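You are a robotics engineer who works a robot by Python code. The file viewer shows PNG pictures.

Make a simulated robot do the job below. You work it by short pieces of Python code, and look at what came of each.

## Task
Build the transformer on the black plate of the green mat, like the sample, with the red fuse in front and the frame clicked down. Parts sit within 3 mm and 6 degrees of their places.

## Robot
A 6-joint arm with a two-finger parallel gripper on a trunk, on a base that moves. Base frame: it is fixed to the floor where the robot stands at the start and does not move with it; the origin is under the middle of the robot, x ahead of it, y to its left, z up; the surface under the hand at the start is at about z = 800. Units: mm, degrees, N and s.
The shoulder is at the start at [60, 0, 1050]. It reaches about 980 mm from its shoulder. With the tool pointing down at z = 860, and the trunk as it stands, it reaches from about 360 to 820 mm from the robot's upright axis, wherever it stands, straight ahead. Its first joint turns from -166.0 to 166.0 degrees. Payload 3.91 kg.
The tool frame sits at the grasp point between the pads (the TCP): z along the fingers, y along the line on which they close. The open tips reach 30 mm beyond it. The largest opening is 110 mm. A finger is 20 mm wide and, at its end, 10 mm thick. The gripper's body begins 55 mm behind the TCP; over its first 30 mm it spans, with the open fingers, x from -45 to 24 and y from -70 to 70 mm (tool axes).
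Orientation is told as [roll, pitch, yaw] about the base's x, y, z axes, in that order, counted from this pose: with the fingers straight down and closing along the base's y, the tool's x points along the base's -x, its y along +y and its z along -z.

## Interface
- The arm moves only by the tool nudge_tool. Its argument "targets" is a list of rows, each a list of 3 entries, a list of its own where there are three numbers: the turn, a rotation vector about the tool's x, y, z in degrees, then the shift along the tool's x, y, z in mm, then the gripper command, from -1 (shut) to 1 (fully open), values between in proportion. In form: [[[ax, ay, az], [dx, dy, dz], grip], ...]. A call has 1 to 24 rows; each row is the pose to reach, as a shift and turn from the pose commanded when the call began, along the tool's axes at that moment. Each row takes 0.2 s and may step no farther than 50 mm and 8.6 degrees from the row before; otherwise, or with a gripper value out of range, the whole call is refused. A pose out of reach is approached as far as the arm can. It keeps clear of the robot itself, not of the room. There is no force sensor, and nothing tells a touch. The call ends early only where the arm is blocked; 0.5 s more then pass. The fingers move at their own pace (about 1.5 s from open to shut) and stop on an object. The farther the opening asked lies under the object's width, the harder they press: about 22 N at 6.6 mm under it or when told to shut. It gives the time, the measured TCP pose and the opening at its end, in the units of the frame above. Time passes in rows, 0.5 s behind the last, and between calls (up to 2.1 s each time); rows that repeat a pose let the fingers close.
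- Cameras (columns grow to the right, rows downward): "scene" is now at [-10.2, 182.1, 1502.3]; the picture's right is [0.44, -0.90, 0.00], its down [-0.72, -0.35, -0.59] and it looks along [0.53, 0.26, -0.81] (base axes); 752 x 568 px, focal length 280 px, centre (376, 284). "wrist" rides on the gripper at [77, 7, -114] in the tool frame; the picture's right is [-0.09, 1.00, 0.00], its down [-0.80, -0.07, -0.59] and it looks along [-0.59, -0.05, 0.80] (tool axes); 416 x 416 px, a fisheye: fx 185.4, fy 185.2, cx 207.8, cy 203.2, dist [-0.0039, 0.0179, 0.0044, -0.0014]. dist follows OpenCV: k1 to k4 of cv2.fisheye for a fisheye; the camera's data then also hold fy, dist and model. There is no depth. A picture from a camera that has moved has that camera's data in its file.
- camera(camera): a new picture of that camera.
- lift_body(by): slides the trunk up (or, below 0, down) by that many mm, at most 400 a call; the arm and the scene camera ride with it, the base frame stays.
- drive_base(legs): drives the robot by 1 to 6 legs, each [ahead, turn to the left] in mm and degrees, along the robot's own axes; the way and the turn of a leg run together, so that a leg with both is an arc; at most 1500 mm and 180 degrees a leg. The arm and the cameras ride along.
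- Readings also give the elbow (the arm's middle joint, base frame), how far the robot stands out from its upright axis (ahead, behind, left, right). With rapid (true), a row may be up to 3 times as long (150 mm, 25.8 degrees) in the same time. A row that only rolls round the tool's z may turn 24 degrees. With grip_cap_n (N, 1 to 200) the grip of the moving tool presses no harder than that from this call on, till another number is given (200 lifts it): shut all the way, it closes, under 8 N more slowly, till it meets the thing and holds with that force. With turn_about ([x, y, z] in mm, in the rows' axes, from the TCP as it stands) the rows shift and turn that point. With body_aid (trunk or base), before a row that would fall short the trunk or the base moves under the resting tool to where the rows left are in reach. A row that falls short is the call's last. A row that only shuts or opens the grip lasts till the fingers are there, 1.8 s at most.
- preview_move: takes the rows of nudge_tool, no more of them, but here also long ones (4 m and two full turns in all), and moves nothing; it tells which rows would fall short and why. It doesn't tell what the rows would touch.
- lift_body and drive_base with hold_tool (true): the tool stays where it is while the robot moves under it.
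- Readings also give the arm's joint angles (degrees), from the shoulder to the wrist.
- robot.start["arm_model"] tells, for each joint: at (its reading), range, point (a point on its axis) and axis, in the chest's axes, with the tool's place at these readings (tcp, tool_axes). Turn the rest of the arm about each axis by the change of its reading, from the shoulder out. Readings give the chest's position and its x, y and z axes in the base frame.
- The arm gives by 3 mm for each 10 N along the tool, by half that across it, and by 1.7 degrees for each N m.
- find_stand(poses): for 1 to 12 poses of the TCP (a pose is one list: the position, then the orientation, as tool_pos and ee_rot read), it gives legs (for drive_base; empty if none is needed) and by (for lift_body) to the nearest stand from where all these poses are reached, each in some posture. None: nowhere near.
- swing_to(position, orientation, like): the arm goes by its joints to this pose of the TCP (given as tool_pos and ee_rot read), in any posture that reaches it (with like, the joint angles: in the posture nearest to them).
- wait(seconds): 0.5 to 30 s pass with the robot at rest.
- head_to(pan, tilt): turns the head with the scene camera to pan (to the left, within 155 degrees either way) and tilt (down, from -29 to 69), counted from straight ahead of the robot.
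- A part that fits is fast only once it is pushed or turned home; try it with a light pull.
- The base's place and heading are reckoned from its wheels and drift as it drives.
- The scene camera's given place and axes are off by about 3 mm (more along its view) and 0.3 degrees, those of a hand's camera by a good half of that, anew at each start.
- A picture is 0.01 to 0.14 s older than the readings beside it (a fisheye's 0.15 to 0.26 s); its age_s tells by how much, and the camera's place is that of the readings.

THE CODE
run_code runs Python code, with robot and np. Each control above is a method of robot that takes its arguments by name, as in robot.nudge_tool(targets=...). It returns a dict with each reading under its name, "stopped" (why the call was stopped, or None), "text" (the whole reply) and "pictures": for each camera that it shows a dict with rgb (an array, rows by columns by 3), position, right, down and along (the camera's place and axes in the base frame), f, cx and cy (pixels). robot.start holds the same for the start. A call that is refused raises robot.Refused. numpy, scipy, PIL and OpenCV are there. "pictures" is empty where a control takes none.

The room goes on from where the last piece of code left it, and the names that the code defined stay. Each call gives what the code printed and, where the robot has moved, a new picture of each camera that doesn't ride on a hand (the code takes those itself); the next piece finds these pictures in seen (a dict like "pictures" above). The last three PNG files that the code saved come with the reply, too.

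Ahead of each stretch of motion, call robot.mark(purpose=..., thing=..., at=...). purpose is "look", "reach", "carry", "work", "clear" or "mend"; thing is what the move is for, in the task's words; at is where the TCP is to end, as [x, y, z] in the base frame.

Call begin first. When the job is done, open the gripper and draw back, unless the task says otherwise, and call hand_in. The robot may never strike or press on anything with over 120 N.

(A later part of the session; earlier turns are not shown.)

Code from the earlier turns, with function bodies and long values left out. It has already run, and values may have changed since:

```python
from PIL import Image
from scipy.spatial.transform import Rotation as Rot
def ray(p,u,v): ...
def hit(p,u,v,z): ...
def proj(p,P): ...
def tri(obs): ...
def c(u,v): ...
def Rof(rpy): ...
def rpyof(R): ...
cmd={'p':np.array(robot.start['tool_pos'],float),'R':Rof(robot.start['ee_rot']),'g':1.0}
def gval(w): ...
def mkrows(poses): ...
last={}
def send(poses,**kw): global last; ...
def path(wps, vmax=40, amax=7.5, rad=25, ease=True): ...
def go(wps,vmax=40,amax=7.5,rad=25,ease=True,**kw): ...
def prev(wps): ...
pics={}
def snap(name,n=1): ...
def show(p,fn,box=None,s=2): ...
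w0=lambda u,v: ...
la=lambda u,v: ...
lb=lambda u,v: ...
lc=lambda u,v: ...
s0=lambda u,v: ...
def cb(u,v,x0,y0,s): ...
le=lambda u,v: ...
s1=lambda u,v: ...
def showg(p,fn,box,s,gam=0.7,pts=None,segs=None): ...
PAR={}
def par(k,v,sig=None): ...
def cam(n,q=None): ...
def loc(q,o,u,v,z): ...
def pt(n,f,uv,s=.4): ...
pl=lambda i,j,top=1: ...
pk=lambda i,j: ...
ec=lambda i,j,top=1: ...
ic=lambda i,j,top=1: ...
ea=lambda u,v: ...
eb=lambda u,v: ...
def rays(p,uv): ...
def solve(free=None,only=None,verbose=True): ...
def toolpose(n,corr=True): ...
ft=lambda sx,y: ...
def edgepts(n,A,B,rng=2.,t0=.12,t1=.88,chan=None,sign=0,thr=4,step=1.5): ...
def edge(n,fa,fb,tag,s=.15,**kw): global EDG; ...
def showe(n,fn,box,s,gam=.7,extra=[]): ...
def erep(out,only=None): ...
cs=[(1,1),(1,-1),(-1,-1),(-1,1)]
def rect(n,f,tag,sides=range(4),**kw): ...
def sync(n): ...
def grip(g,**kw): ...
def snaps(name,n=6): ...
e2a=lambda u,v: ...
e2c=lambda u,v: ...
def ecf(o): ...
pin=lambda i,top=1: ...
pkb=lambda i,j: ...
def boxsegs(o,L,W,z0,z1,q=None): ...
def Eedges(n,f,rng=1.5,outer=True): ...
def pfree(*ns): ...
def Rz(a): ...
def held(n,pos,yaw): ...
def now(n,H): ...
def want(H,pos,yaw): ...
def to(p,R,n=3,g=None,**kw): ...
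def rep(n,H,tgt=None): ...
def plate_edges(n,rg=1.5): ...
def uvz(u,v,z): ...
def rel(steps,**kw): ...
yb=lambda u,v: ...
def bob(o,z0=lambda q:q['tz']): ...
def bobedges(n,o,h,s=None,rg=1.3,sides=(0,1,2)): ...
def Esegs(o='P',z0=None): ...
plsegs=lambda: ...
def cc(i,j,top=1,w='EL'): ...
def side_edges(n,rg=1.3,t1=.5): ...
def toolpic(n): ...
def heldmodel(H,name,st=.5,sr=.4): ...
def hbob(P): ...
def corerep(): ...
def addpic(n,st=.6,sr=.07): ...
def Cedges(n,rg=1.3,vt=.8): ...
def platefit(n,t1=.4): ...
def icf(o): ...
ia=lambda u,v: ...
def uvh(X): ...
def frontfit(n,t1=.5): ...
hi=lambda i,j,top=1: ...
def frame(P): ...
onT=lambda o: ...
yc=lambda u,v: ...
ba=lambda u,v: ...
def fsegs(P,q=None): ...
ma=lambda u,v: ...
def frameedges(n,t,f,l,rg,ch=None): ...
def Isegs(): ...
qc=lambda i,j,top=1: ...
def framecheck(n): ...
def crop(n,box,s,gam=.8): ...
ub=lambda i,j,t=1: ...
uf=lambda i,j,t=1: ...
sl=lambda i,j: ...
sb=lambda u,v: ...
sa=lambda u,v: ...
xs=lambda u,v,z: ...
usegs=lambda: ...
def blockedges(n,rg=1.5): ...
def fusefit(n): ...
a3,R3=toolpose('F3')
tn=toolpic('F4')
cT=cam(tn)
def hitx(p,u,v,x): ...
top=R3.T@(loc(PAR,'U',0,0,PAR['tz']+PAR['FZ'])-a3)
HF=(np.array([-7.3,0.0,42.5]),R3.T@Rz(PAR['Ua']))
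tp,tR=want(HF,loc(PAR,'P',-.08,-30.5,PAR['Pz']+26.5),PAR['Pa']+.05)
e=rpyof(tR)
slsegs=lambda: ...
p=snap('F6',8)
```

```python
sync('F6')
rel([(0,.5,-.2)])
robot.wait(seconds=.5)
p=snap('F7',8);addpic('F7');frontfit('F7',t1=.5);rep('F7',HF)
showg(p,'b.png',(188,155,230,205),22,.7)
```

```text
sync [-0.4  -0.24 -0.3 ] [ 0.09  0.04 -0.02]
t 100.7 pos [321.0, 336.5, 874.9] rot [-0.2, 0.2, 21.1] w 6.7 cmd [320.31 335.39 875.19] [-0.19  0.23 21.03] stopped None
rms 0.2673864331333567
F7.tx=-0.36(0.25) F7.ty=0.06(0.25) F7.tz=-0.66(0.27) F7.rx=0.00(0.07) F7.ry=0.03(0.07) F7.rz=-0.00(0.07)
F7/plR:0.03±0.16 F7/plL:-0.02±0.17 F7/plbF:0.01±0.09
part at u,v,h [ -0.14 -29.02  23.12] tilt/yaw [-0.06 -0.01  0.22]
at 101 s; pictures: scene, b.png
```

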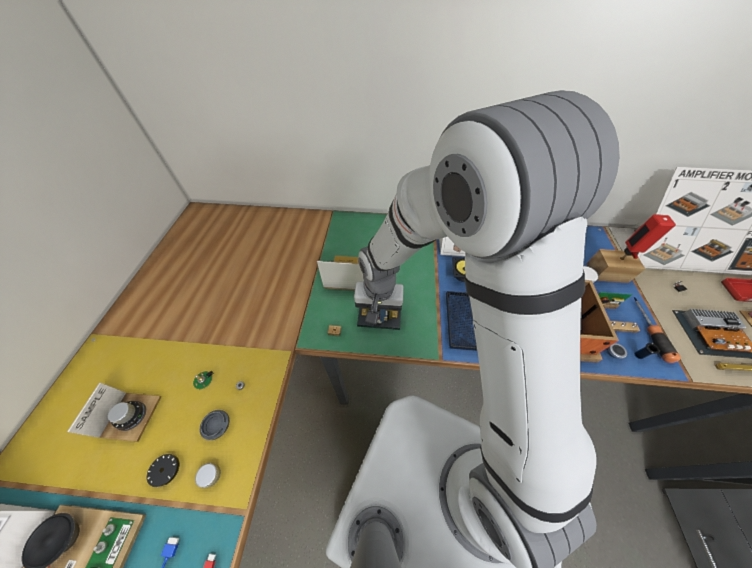

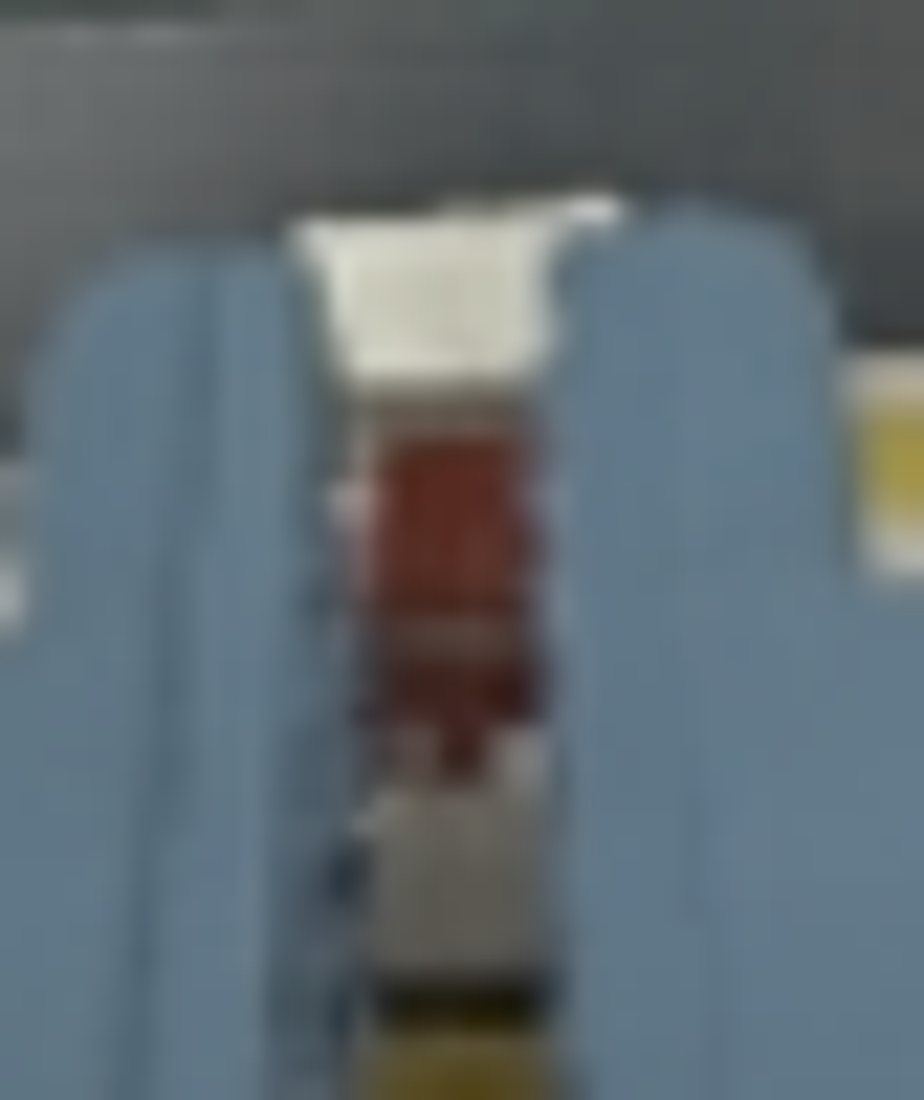

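```python
for n in('F5','F6','F7'):
    c_=cam(n);g=pics[n]['rgb'].astype(float)
    print(n,'green',[(r,int(g[r,207:211,1].mean())) for r in range(162,178)])
    a,R=now(n,HF)
    print('  model rows: socket foot',proj(c_,loc(PAR,'P',0,-34.1,PAR['Pz']+7.2))[1].round(2),'socket top',proj(c_,loc(PAR,'P',0,-34.1,PAR['Pz']+22))[1].round(2),'slot front',proj(c_,(sl(1,-1)(PAR)+sl(-1,-1)(PAR))/2)[1].round(2),'fuse',proj(c_,a+uvz(0,-2.05,0))[1].round(2))
for n in('M10','M11','M12','I5'):
    c_=cam(n);u0,v0=proj(c_,(sl(1,-1)(PAR)+sl(-1,-1)(PAR))/2);g=pics[n]['rgb'].astype(float);u0=int(u0)
    print(n,[(r,int(g[r,u0-1:u0+2,1].mean())) for r in range(int(v0)-10,int(v0)+8)]);print('  socket foot',proj(c_,loc(PAR,'P',0,-34.1,PAR['Pz']+7.2))[1].round(2),'slot front',round(v0,2))
```

```text
F5 green [(162, 41), (163, 46), (164, 119), (165, 179), (166, 184), (167, 178), (168, 178), (169, 180), (170, 181), (171, 129), (172, 92), (173, 69), (174, 50), (175, 31), (176, 30), (177, 28)]
  model rows: socket foot 164.39 socket top 170.82 slot front 172.72 fuse 174.74
F6 green [(162, 47), (163, 42), (164, 39), (165, 94), (166, 149), (167, 168), (168, 160), (169, 158), (170, 157), (171, 153), (172, 142), (173, 117), (174, 76), (175, 33), (176, 30), (177, 28)]
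  model rows: socket foot 165.58 socket top 172.2 slot front 174.13 fuse 174.74
F7 green [(162, 45), (163, 44), (164, 79), (165, 167), (166, 181), (167, 174), (168, 172), (169, 174), (170, 170), (171, 169), (172, 98), (173, 56), (174, 49), (175, 23), (176, 21), (177, 20)]
  model rows: socket foot 164.71 socket top 171.29 slot front 173.23 fuse 174.74
M10 [(128, 47), (129, 43), (130, 42), (131, 125), (132, 181), (133, 190), (134, 189), (135, 190), (136, 186), (137, 174), (138, 150), (139, 37), (140, 92), (141, 95), (142, 90), (143, 98), (144, 137), (145, 158)]
  socket foot 131.73 slot front 138.77
M11 [(128, 45), (129, 42), (130, 41), (131, 125), (132, 178), (133, 185), (134, 184), (135, 186), (136, 182), (137, 169), (138, 144), (139, 34), (140, 89), (141, 92), (142, 88), (143, 94), (144, 133), (145, 155)]
  socket foot 131.76 slot front 138.89
M12 [(128, 48), (129, 44), (130, 43), (131, 128), (132, 181), (133, 189), (134, 188), (135, 190), (136, 186), (137, 176), (138, 152), (139, 40), (140, 91), (141, 95), (142, 89), (143, 94), (144, 134), (145, 157)]
  socket foot 131.53 slot front 138.69
I5 [(124, 54), (125, 44), (126, 41), (127, 55), (128, 188), (129, 205), (130, 202), (131, 208), (132, 203), (133, 175), (134, 96), (135, 74), (136, 132), (137, 128), (138, 135), (139, 161), (140, 136), (141, 162)]
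  socket foot 128.12 slot front 134.05
at 101 s; pictures: none, as the robot has not moved
```

```python
sync('F7')
rel([(.05,-.5,-.3),(.05,-.5,-1),(.05,-.5,-2.3),(.05,-.5,-4)])
robot.wait(seconds=.5)
p=snap('F8',8);addpic('F8');frontfit('F8',t1=.5);rep('F8',HF)
showg(p,'b.png',(188,155,230,205),22,.7)
```

```text
sync [ 0.47  0.32 -0.02] [-0.03 -0.01 -0.  ]
t 102.4 pos [320.2, 335.7, 870.9] rot [-0.3, 0.2, 21.1] w 6.7 cmd [320.33 335.48 871.16] [-0.23  0.22 21.03] stopped None
rms 0.20901566590080028
F8.tx=0.28(0.24) F8.ty=0.34(0.25) F8.tz=0.13(0.25) F8.rx=0.02(0.07) F8.ry=-0.01(0.07) F8.rz=0.00(0.07)
F8/plR:0.00±0.10 F8/plL:0.00±0.16 F8/plbF:-0.01±0.09
part at u,v,h [ -0.13 -29.31  19.12] tilt/yaw [-0.05 -0.02  0.26]
at 103 s; pictures: scene, b.png
```

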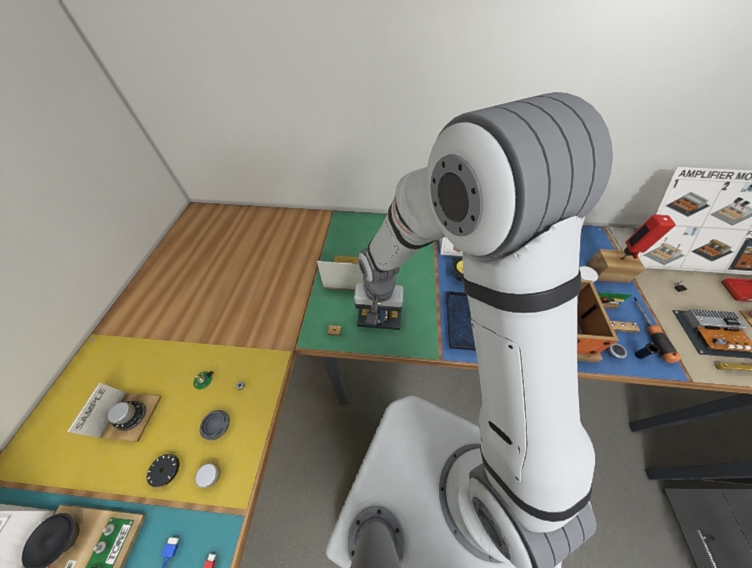

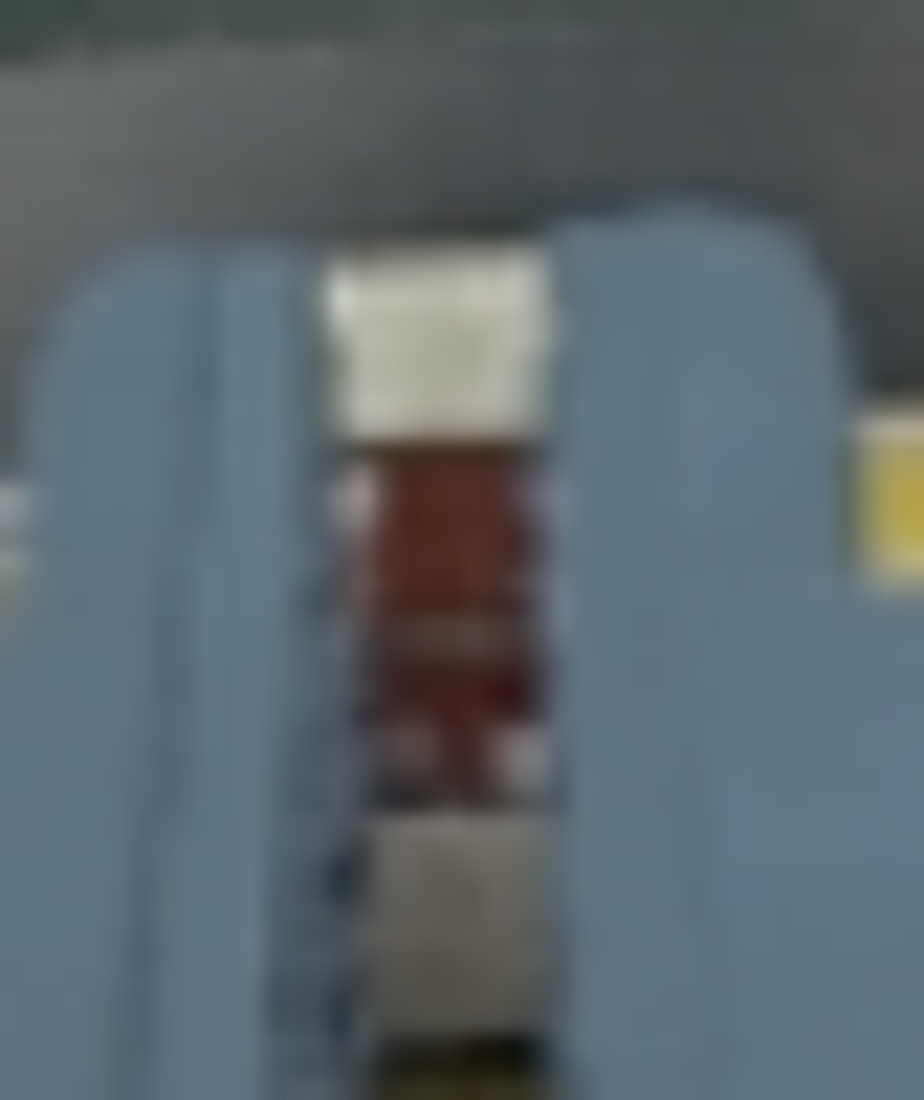

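```python
sync('F8')
robot.mark(purpose='work',thing='red fuse',at=[320.2,335.5,863])
rel([(0,-.2,-2.5),(0,-.2,-5.5),(0,-.2,-8),(0,-.2,-10.1)])
robot.wait(seconds=.5)
def fcheck(n):
    p=snap(n,8);addpic(n,st=.9);frontfit(n,t1=.45);rep(n,HF);a,R=toolpose(n);print('tool minus command',a-cmd['p'])
    showg(p,'b.png',(188,155,230,205),22,.7)
fcheck('F9')
```

```text
sync [0.19 0.09 0.  ] [ 0.02 -0.01  0.04]
t 103.9 pos [320.5, 335.3, 864.9] rot [-0.2, 0.0, 21.2] w 6.7 cmd [320.34 335.5  861.07] [-0.21  0.21 21.07] stopped None
rms 0.2572203182822785
F9.tx=-0.61(0.25) F9.ty=1.31(0.27) F9.tz=0.22(0.25) F9.rx=0.03(0.07) F9.ry=0.01(0.07) F9.rz=-0.00(0.07)
F9/plR:0.00±0.13 F9/plL:0.02±0.13 F9/plbF:0.00±0.11
part at u,v,h [ -0.21 -29.75  12.85] tilt/yaw [-0.03 -0.32  0.26]
tool minus command [-0.46 -0.11  3.79]
at 104 s; pictures: scene, b.png
```

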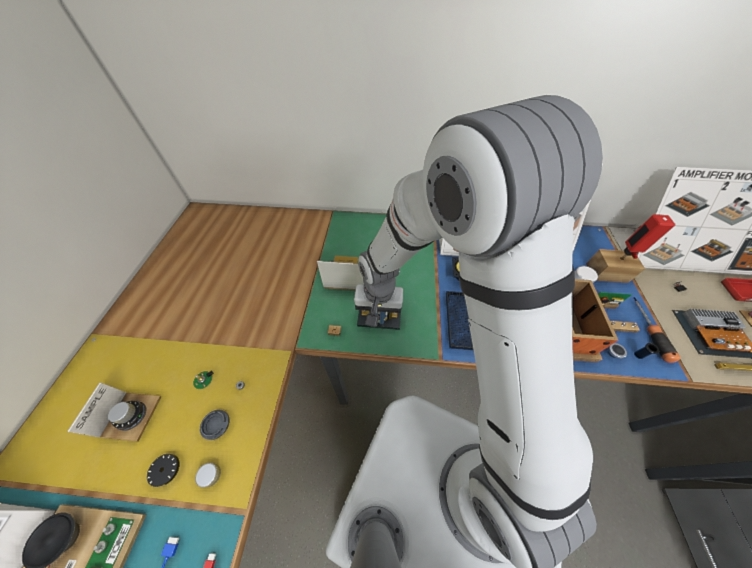

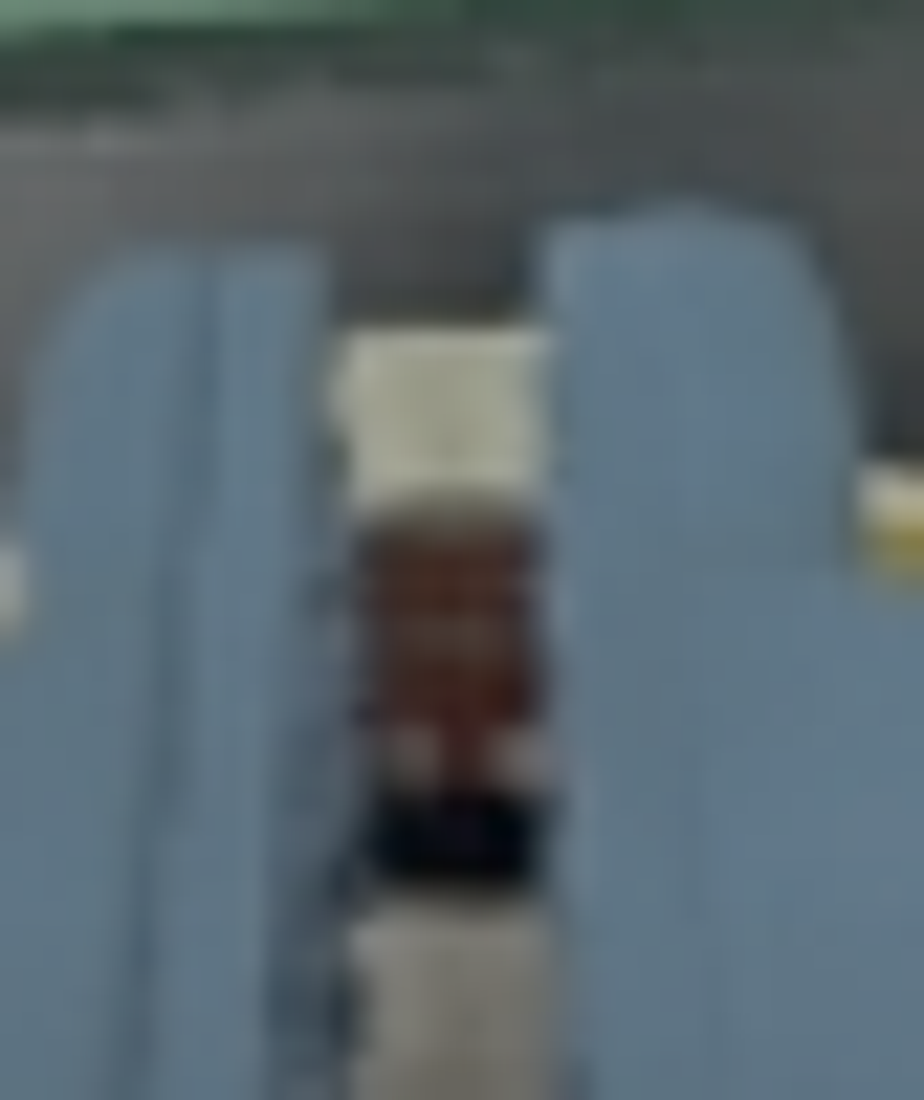

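```python
rel([(0,0,-1.5),(0,0,-3),(0,0,-3)])
fcheck('F10');Image.open('b.png').save('a.png')
a,R=toolpose('F10');d=a[2]-cmd['p'][2]
rel([(0,0,d*.5),(0,0,d),(0,0,d+1.8)])
robot.wait(seconds=.5)
fcheck('F11')
```

```text
t 105.1 pos [320.3, 335.3, 864.6] rot [-0.3, -0.1, 21.0] w 6.7 cmd [320.34 335.5  858.07] [-0.21  0.21 21.07] stopped None
rms 0.29059325092207633
F10.tx=-0.45(0.24) F10.ty=1.37(0.27) F10.tz=0.31(0.25) F10.rx=0.03(0.07) F10.ry=0.00(0.07) F10.rz=-0.00(0.07)
F10/plR:0.00±0.20 F10/plL:0.02±0.11 F10/plbF:0.00±0.10
part at u,v,h [ -0.26 -29.76  12.77] tilt/yaw [-0.02 -0.41  0.24]
tool minus command [-0.54 -0.09  6.7 ]
t 106.1 pos [321.9, 335.3, 865.6] rot [-0.3, 0.2, 21.0] w 6.7 cmd [320.34 335.5  866.56] [-0.21  0.21 21.07] stopped None
rms 0.21143291860602606
F11.tx=0.07(0.25) F11.ty=0.16(0.26) F11.tz=0.06(0.25) F11.rx=0.01(0.07) F11.ry=-0.00(0.07) F11.rz=-0.00(0.07)
F11/plR:-0.00±0.12 F11/plL:0.00±0.17 F11/plbF:-0.00±0.08
part at u,v,h [ -0.3  -29.51  14.89] tilt/yaw [-0.03  0.02  0.31]
tool minus command [-0.03  0.15  0.38]
at 107 s; pictures: scene, a.png, b.png
```

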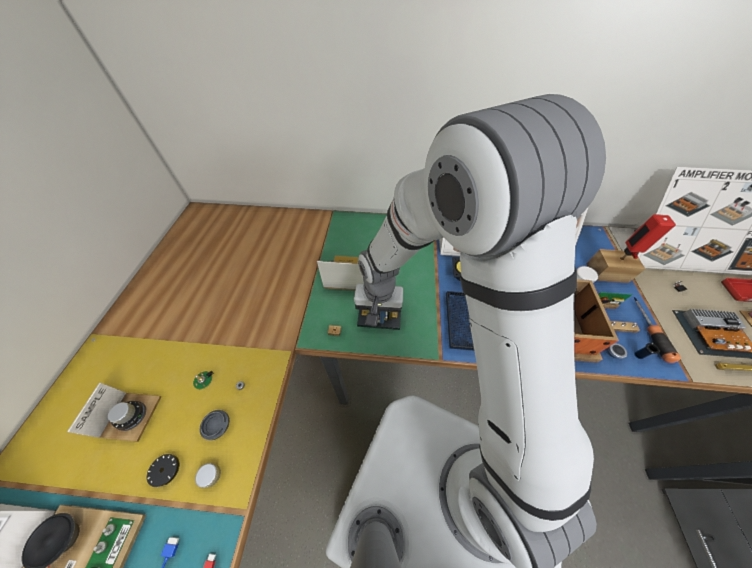

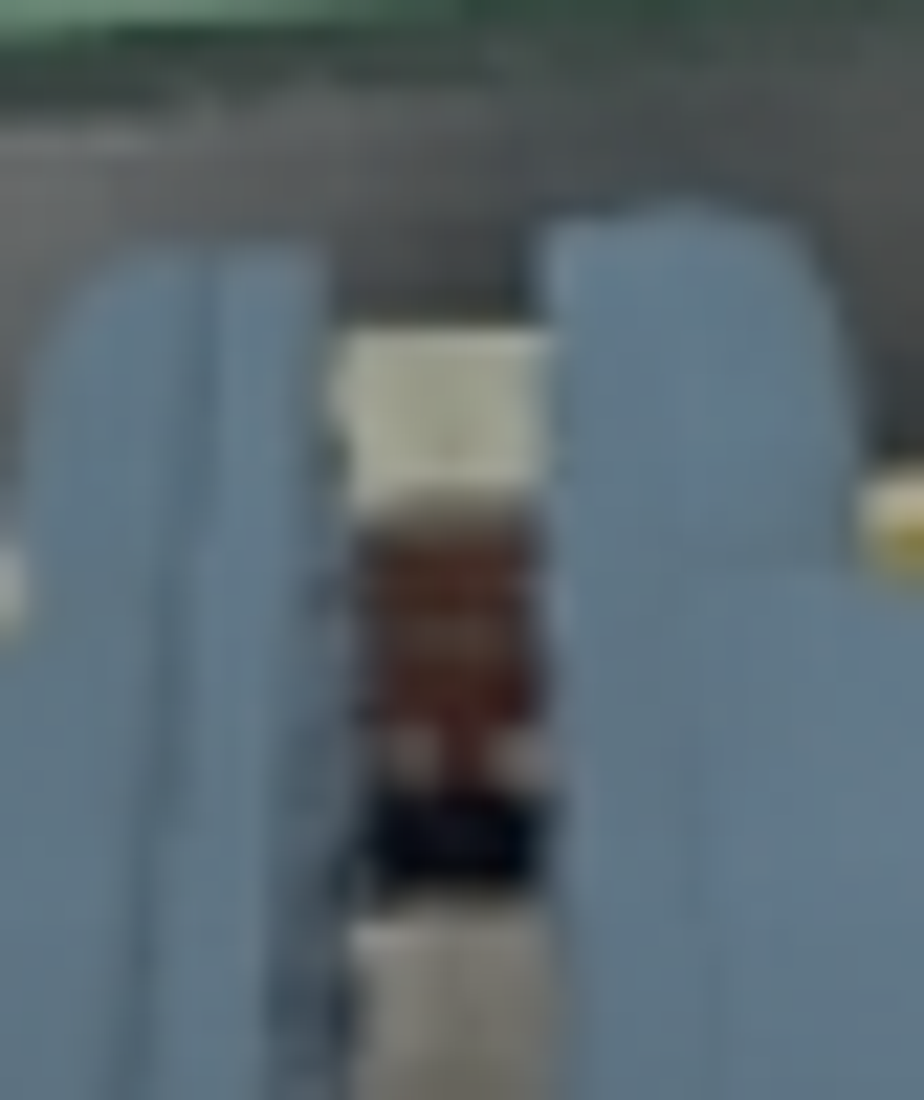

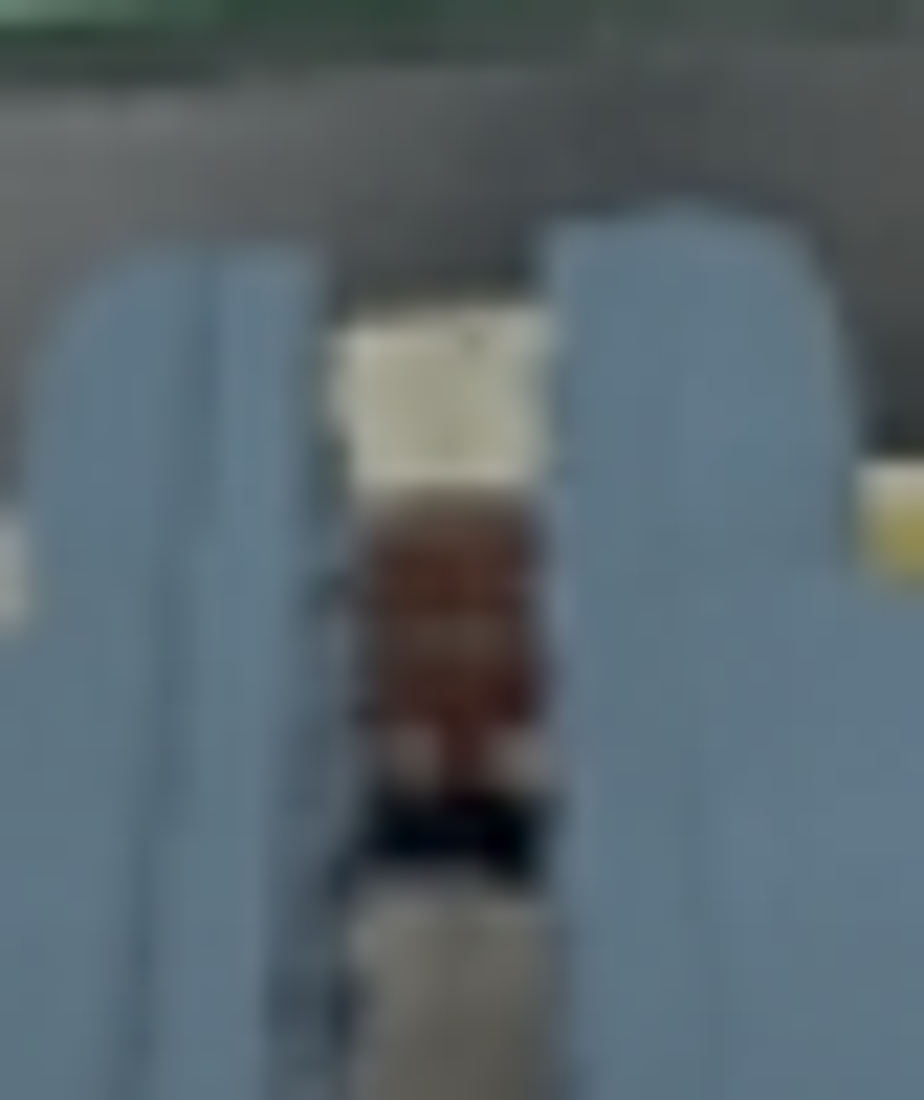

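```python
rel([(0,0,-1.8),(0,0,-3.4)])
robot.wait(seconds=.5)
fcheck('F12')
```

```text
t 107.4 pos [321.3, 336.2, 864.2] rot [-0.3, 0.1, 21.1] w 6.7 cmd [320.34 335.5  863.16] [-0.21  0.21 21.07] stopped None
rms 0.2069693760794971
F12.tx=-0.40(0.25) F12.ty=-0.28(0.26) F12.tz=-0.55(0.25) F12.rx=-0.00(0.07) F12.ry=0.01(0.07) F12.rz=-0.02(0.07)
F12/plR:0.01±0.10 F12/plL:-0.01±0.12 F12/plbF:0.01±0.13
part at u,v,h [ -0.38 -29.92  12.9 ] tilt/yaw [-0.06 -0.19  0.34]
tool minus command [-0.6   0.05  1.76]
at 108 s; pictures: scene, b.png
```

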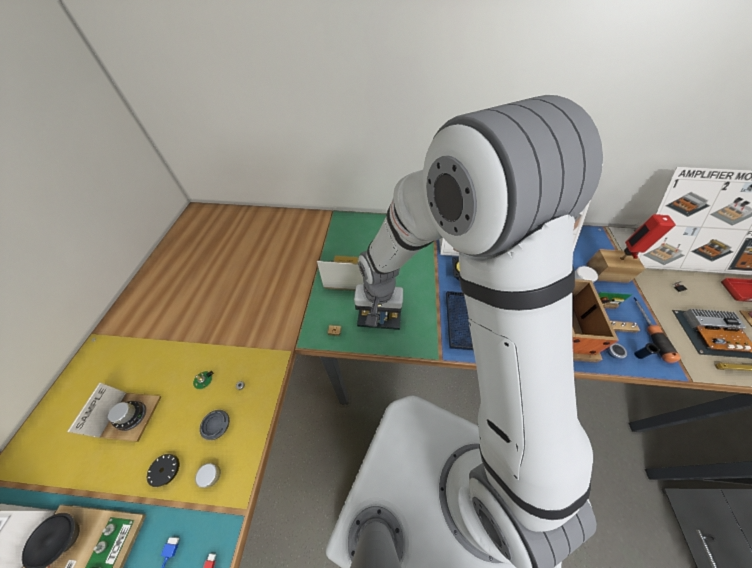

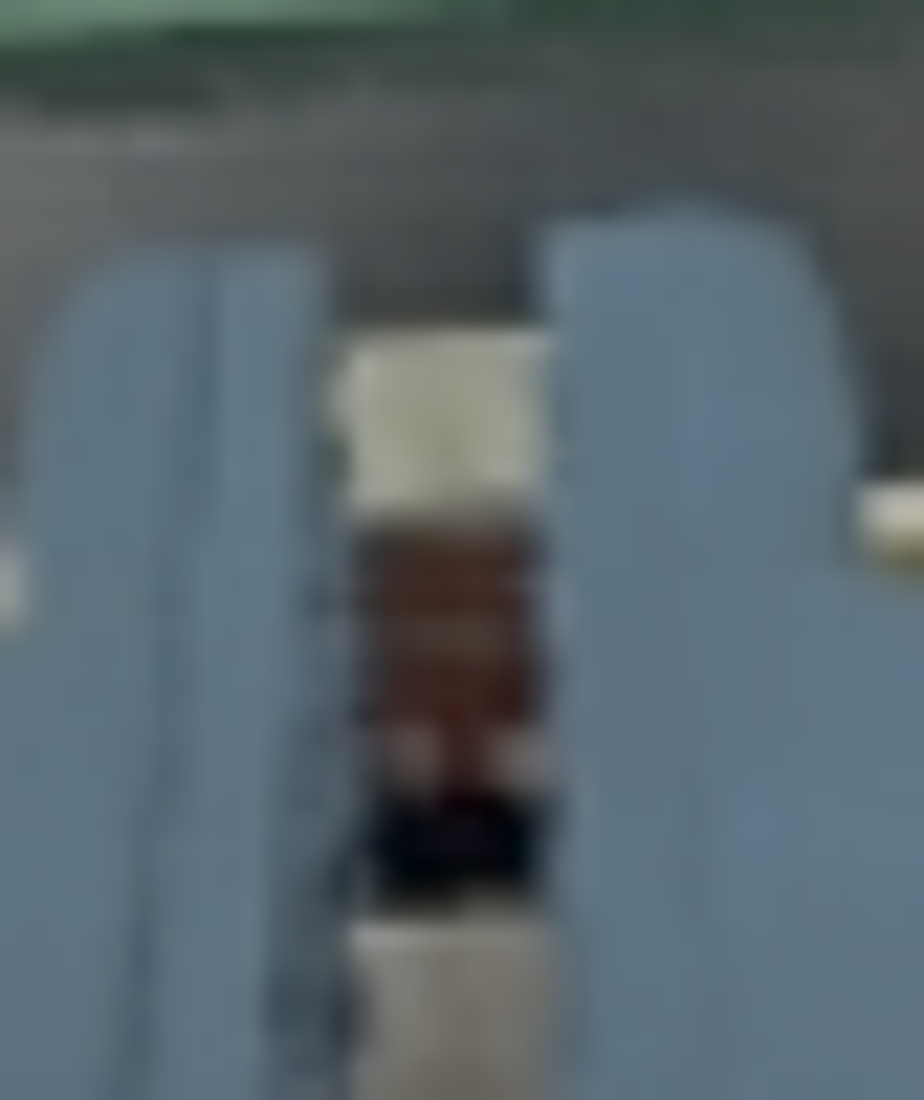

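```python
end=loc(PAR,'P',-20,-62,935)
robot.mark(purpose='clear',thing='red fuse',at=end.tolist())
rel([(0,0,1.2,gval(22))])
if last['gripper_width']<18:grip(gval(22))
p0=cmd['p'].copy()
go([(p0+uvz(0,-3,28),21,gval(45)),(end,21,1.0)],vmax=18,rad=14)
robot.wait(seconds=.5)
p=snap('Z1',8);addpic('Z1');frontfit('Z1',t1=.6)
segs=[]
for z in (22.4,32.5):
    P4=[loc(PAR,'P',i*4.1,-29.6+j*2,PAR['Pz']+z) for i,j in cs];segs+=[(P4[i],P4[(i+1)%4]) for i in range(4)]
showg(p,'a.png',(125,115,255,225),10,.75)
showg(cam('Z1'),'b.png',(125,115,255,225),10,.75,segs=segs+fsegs(lambda q,u,v,z:loc(q,'P',u,v,q['Pz']+z)))
show(snaps('S9',4),'c.png',(290,205,450,365),7)
```

```text
t 108.8 pos [321.3, 336.4, 863.9] rot [-0.3, 0.2, 21.1] w 22.1 cmd [320.34 335.5  864.36] [-0.21  0.21 21.07] stopped None
t 110.5 pos [290.3, 344.8, 935.0] rot [0.2, -0.2, 20.9] w 109.8 cmd [289.63 344.98 935.  ] [ 0.  0. 21.] stopped None
rms 0.25920558675190025
Z1.tx=0.01(0.32) Z1.ty=0.23(0.31) Z1.tz=0.75(0.40) Z1.rx=0.01(0.06) Z1.ry=-0.02(0.06) Z1.rz=-0.00(0.07)
Z1/plR:-0.06±0.09 Z1/plL:0.06±0.14 Z1/plbF:-0.00±0.10
at 111 s; pictures: scene, a.png, b.png, c.png
```

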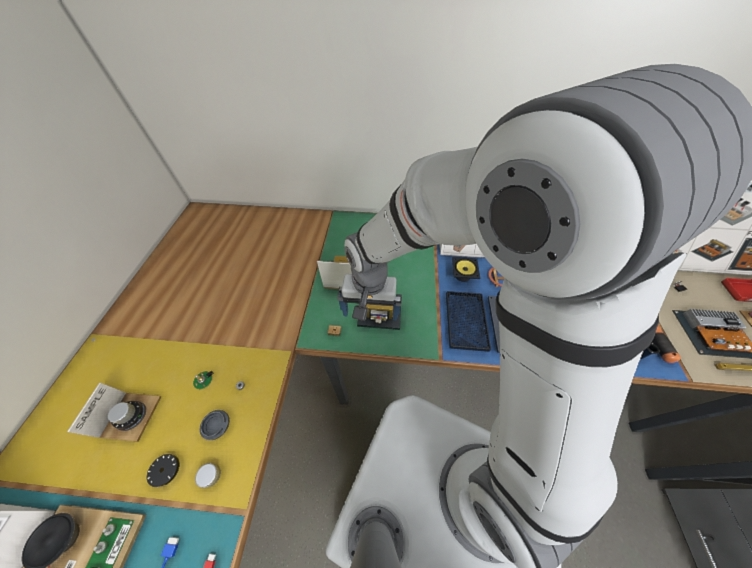

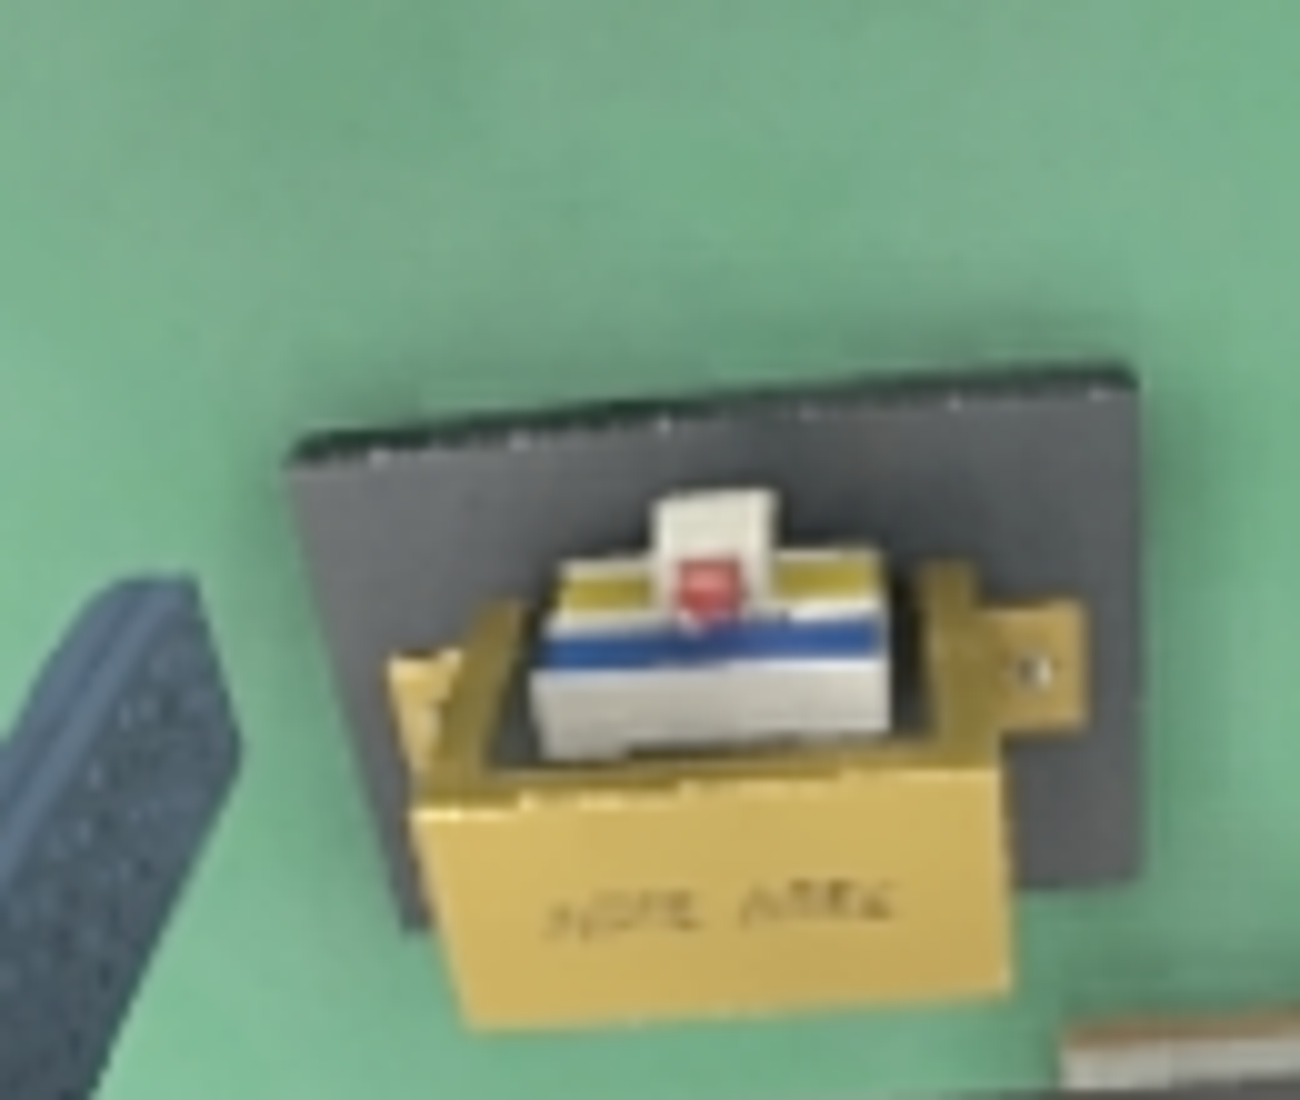

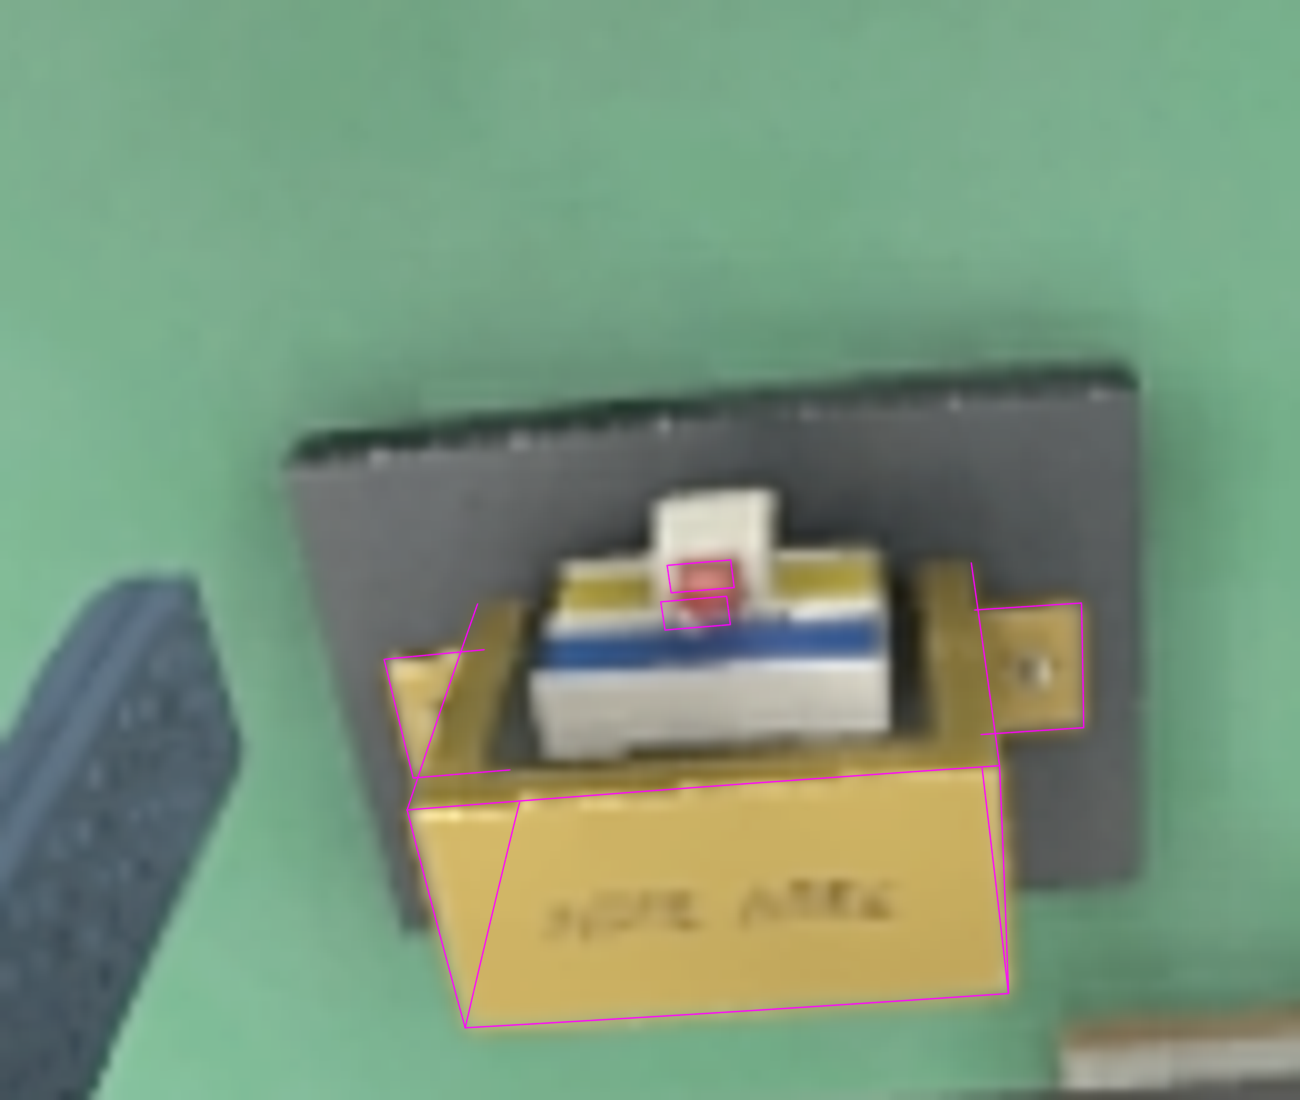

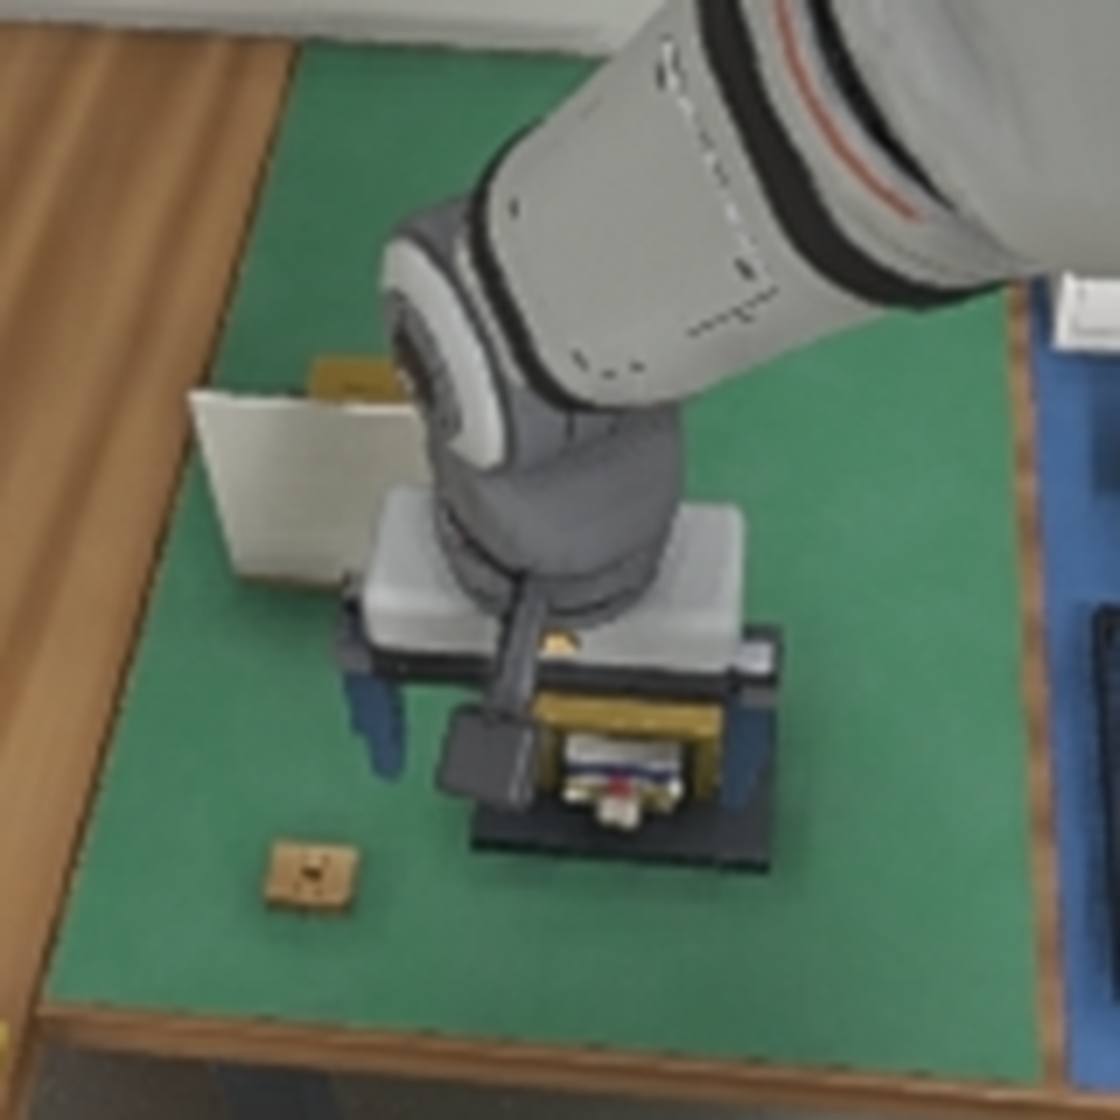

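```python
p=snap('Z2',12);c_=cam('Z1')
sk=[]
for z in (7.2,22.4):
    P4=[loc(PAR,'P',i*7.4,-29.7+j*4.3,PAR['Pz']+z) for i,j in cs];sk+=[(P4[i],P4[(i+1)%4]) for i in range(4)]
cc_=dict(c_);cc_['rgb']=p['rgb']
showg(cc_,'a.png',(176,158,218,194),28,.9,segs=segs+sk);showg(p,'b.png',(176,158,218,194),28,.9)
g=p['rgb'].astype(float);red=g[...,0]-g[...,1]
for r in range(169,179):
    w=np.clip(red[r,188:204]-15,0,None)
    if w.sum()>20:print(r,round((w@(np.arange(188,204)+.5))/w.sum(),2),int(w.sum()))
for z in(22.4,32.5):print(z,proj(c_,loc(PAR,'P',0,-29.6,PAR['Pz']+z)))
```

```text
170 196.09 69
171 195.89 236
172 195.79 358
173 195.69 411
174 195.61 418
175 195.57 345
176 195.53 178
22.4 [195.07 172.65]
32.5 [194.56 176.32]
at 111 s; pictures: a.png, b.png
```

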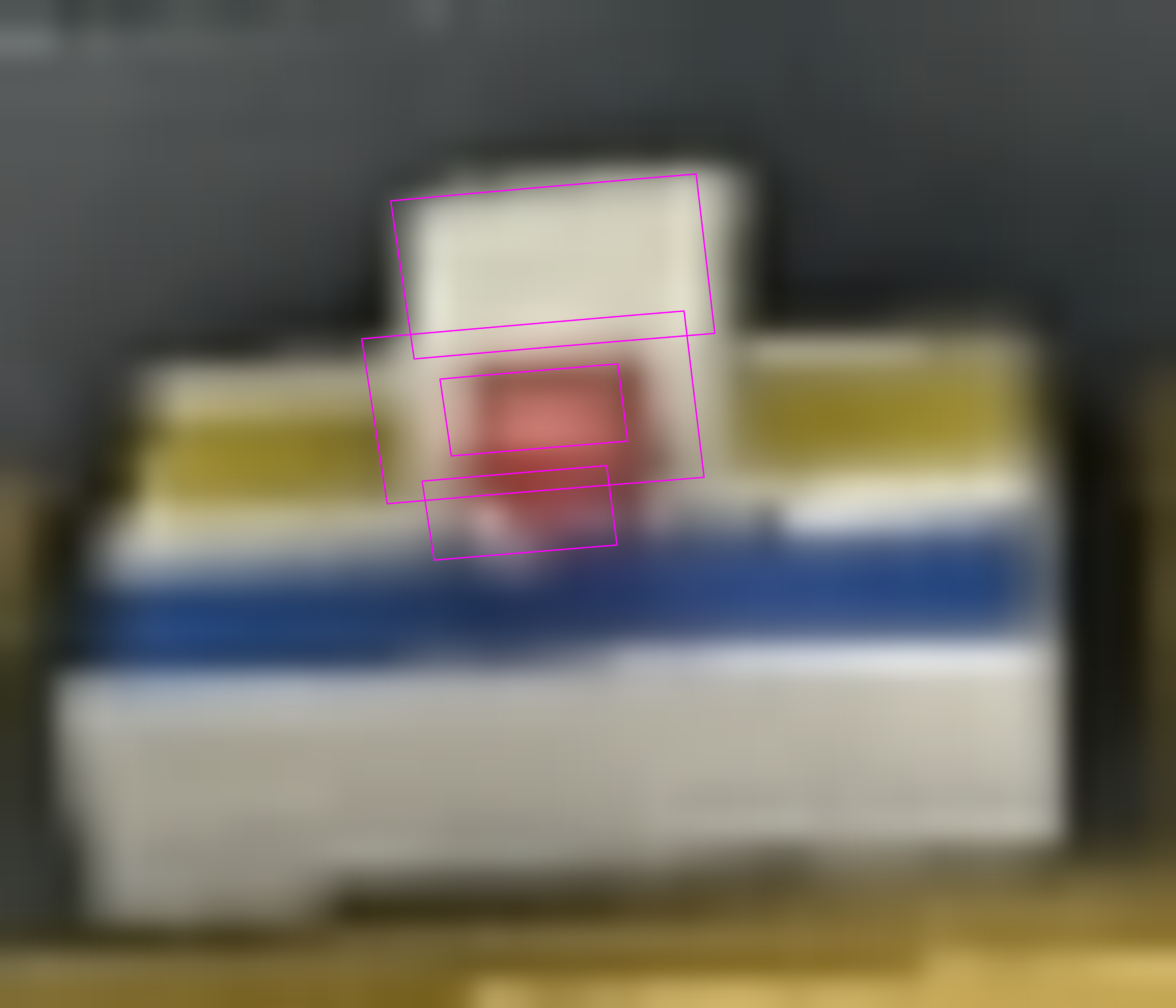

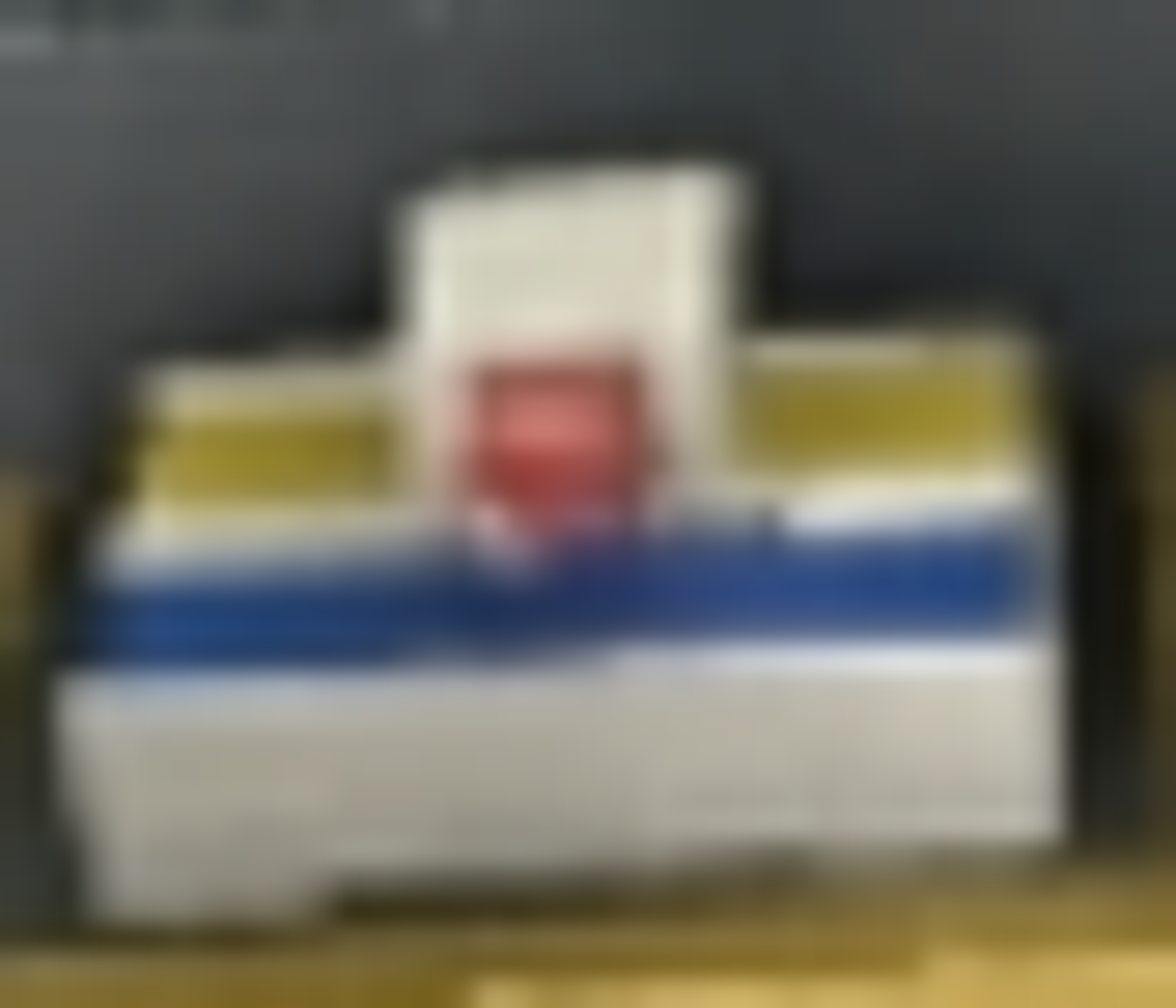

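Request:
hand_in()

```text
Handed in.
```

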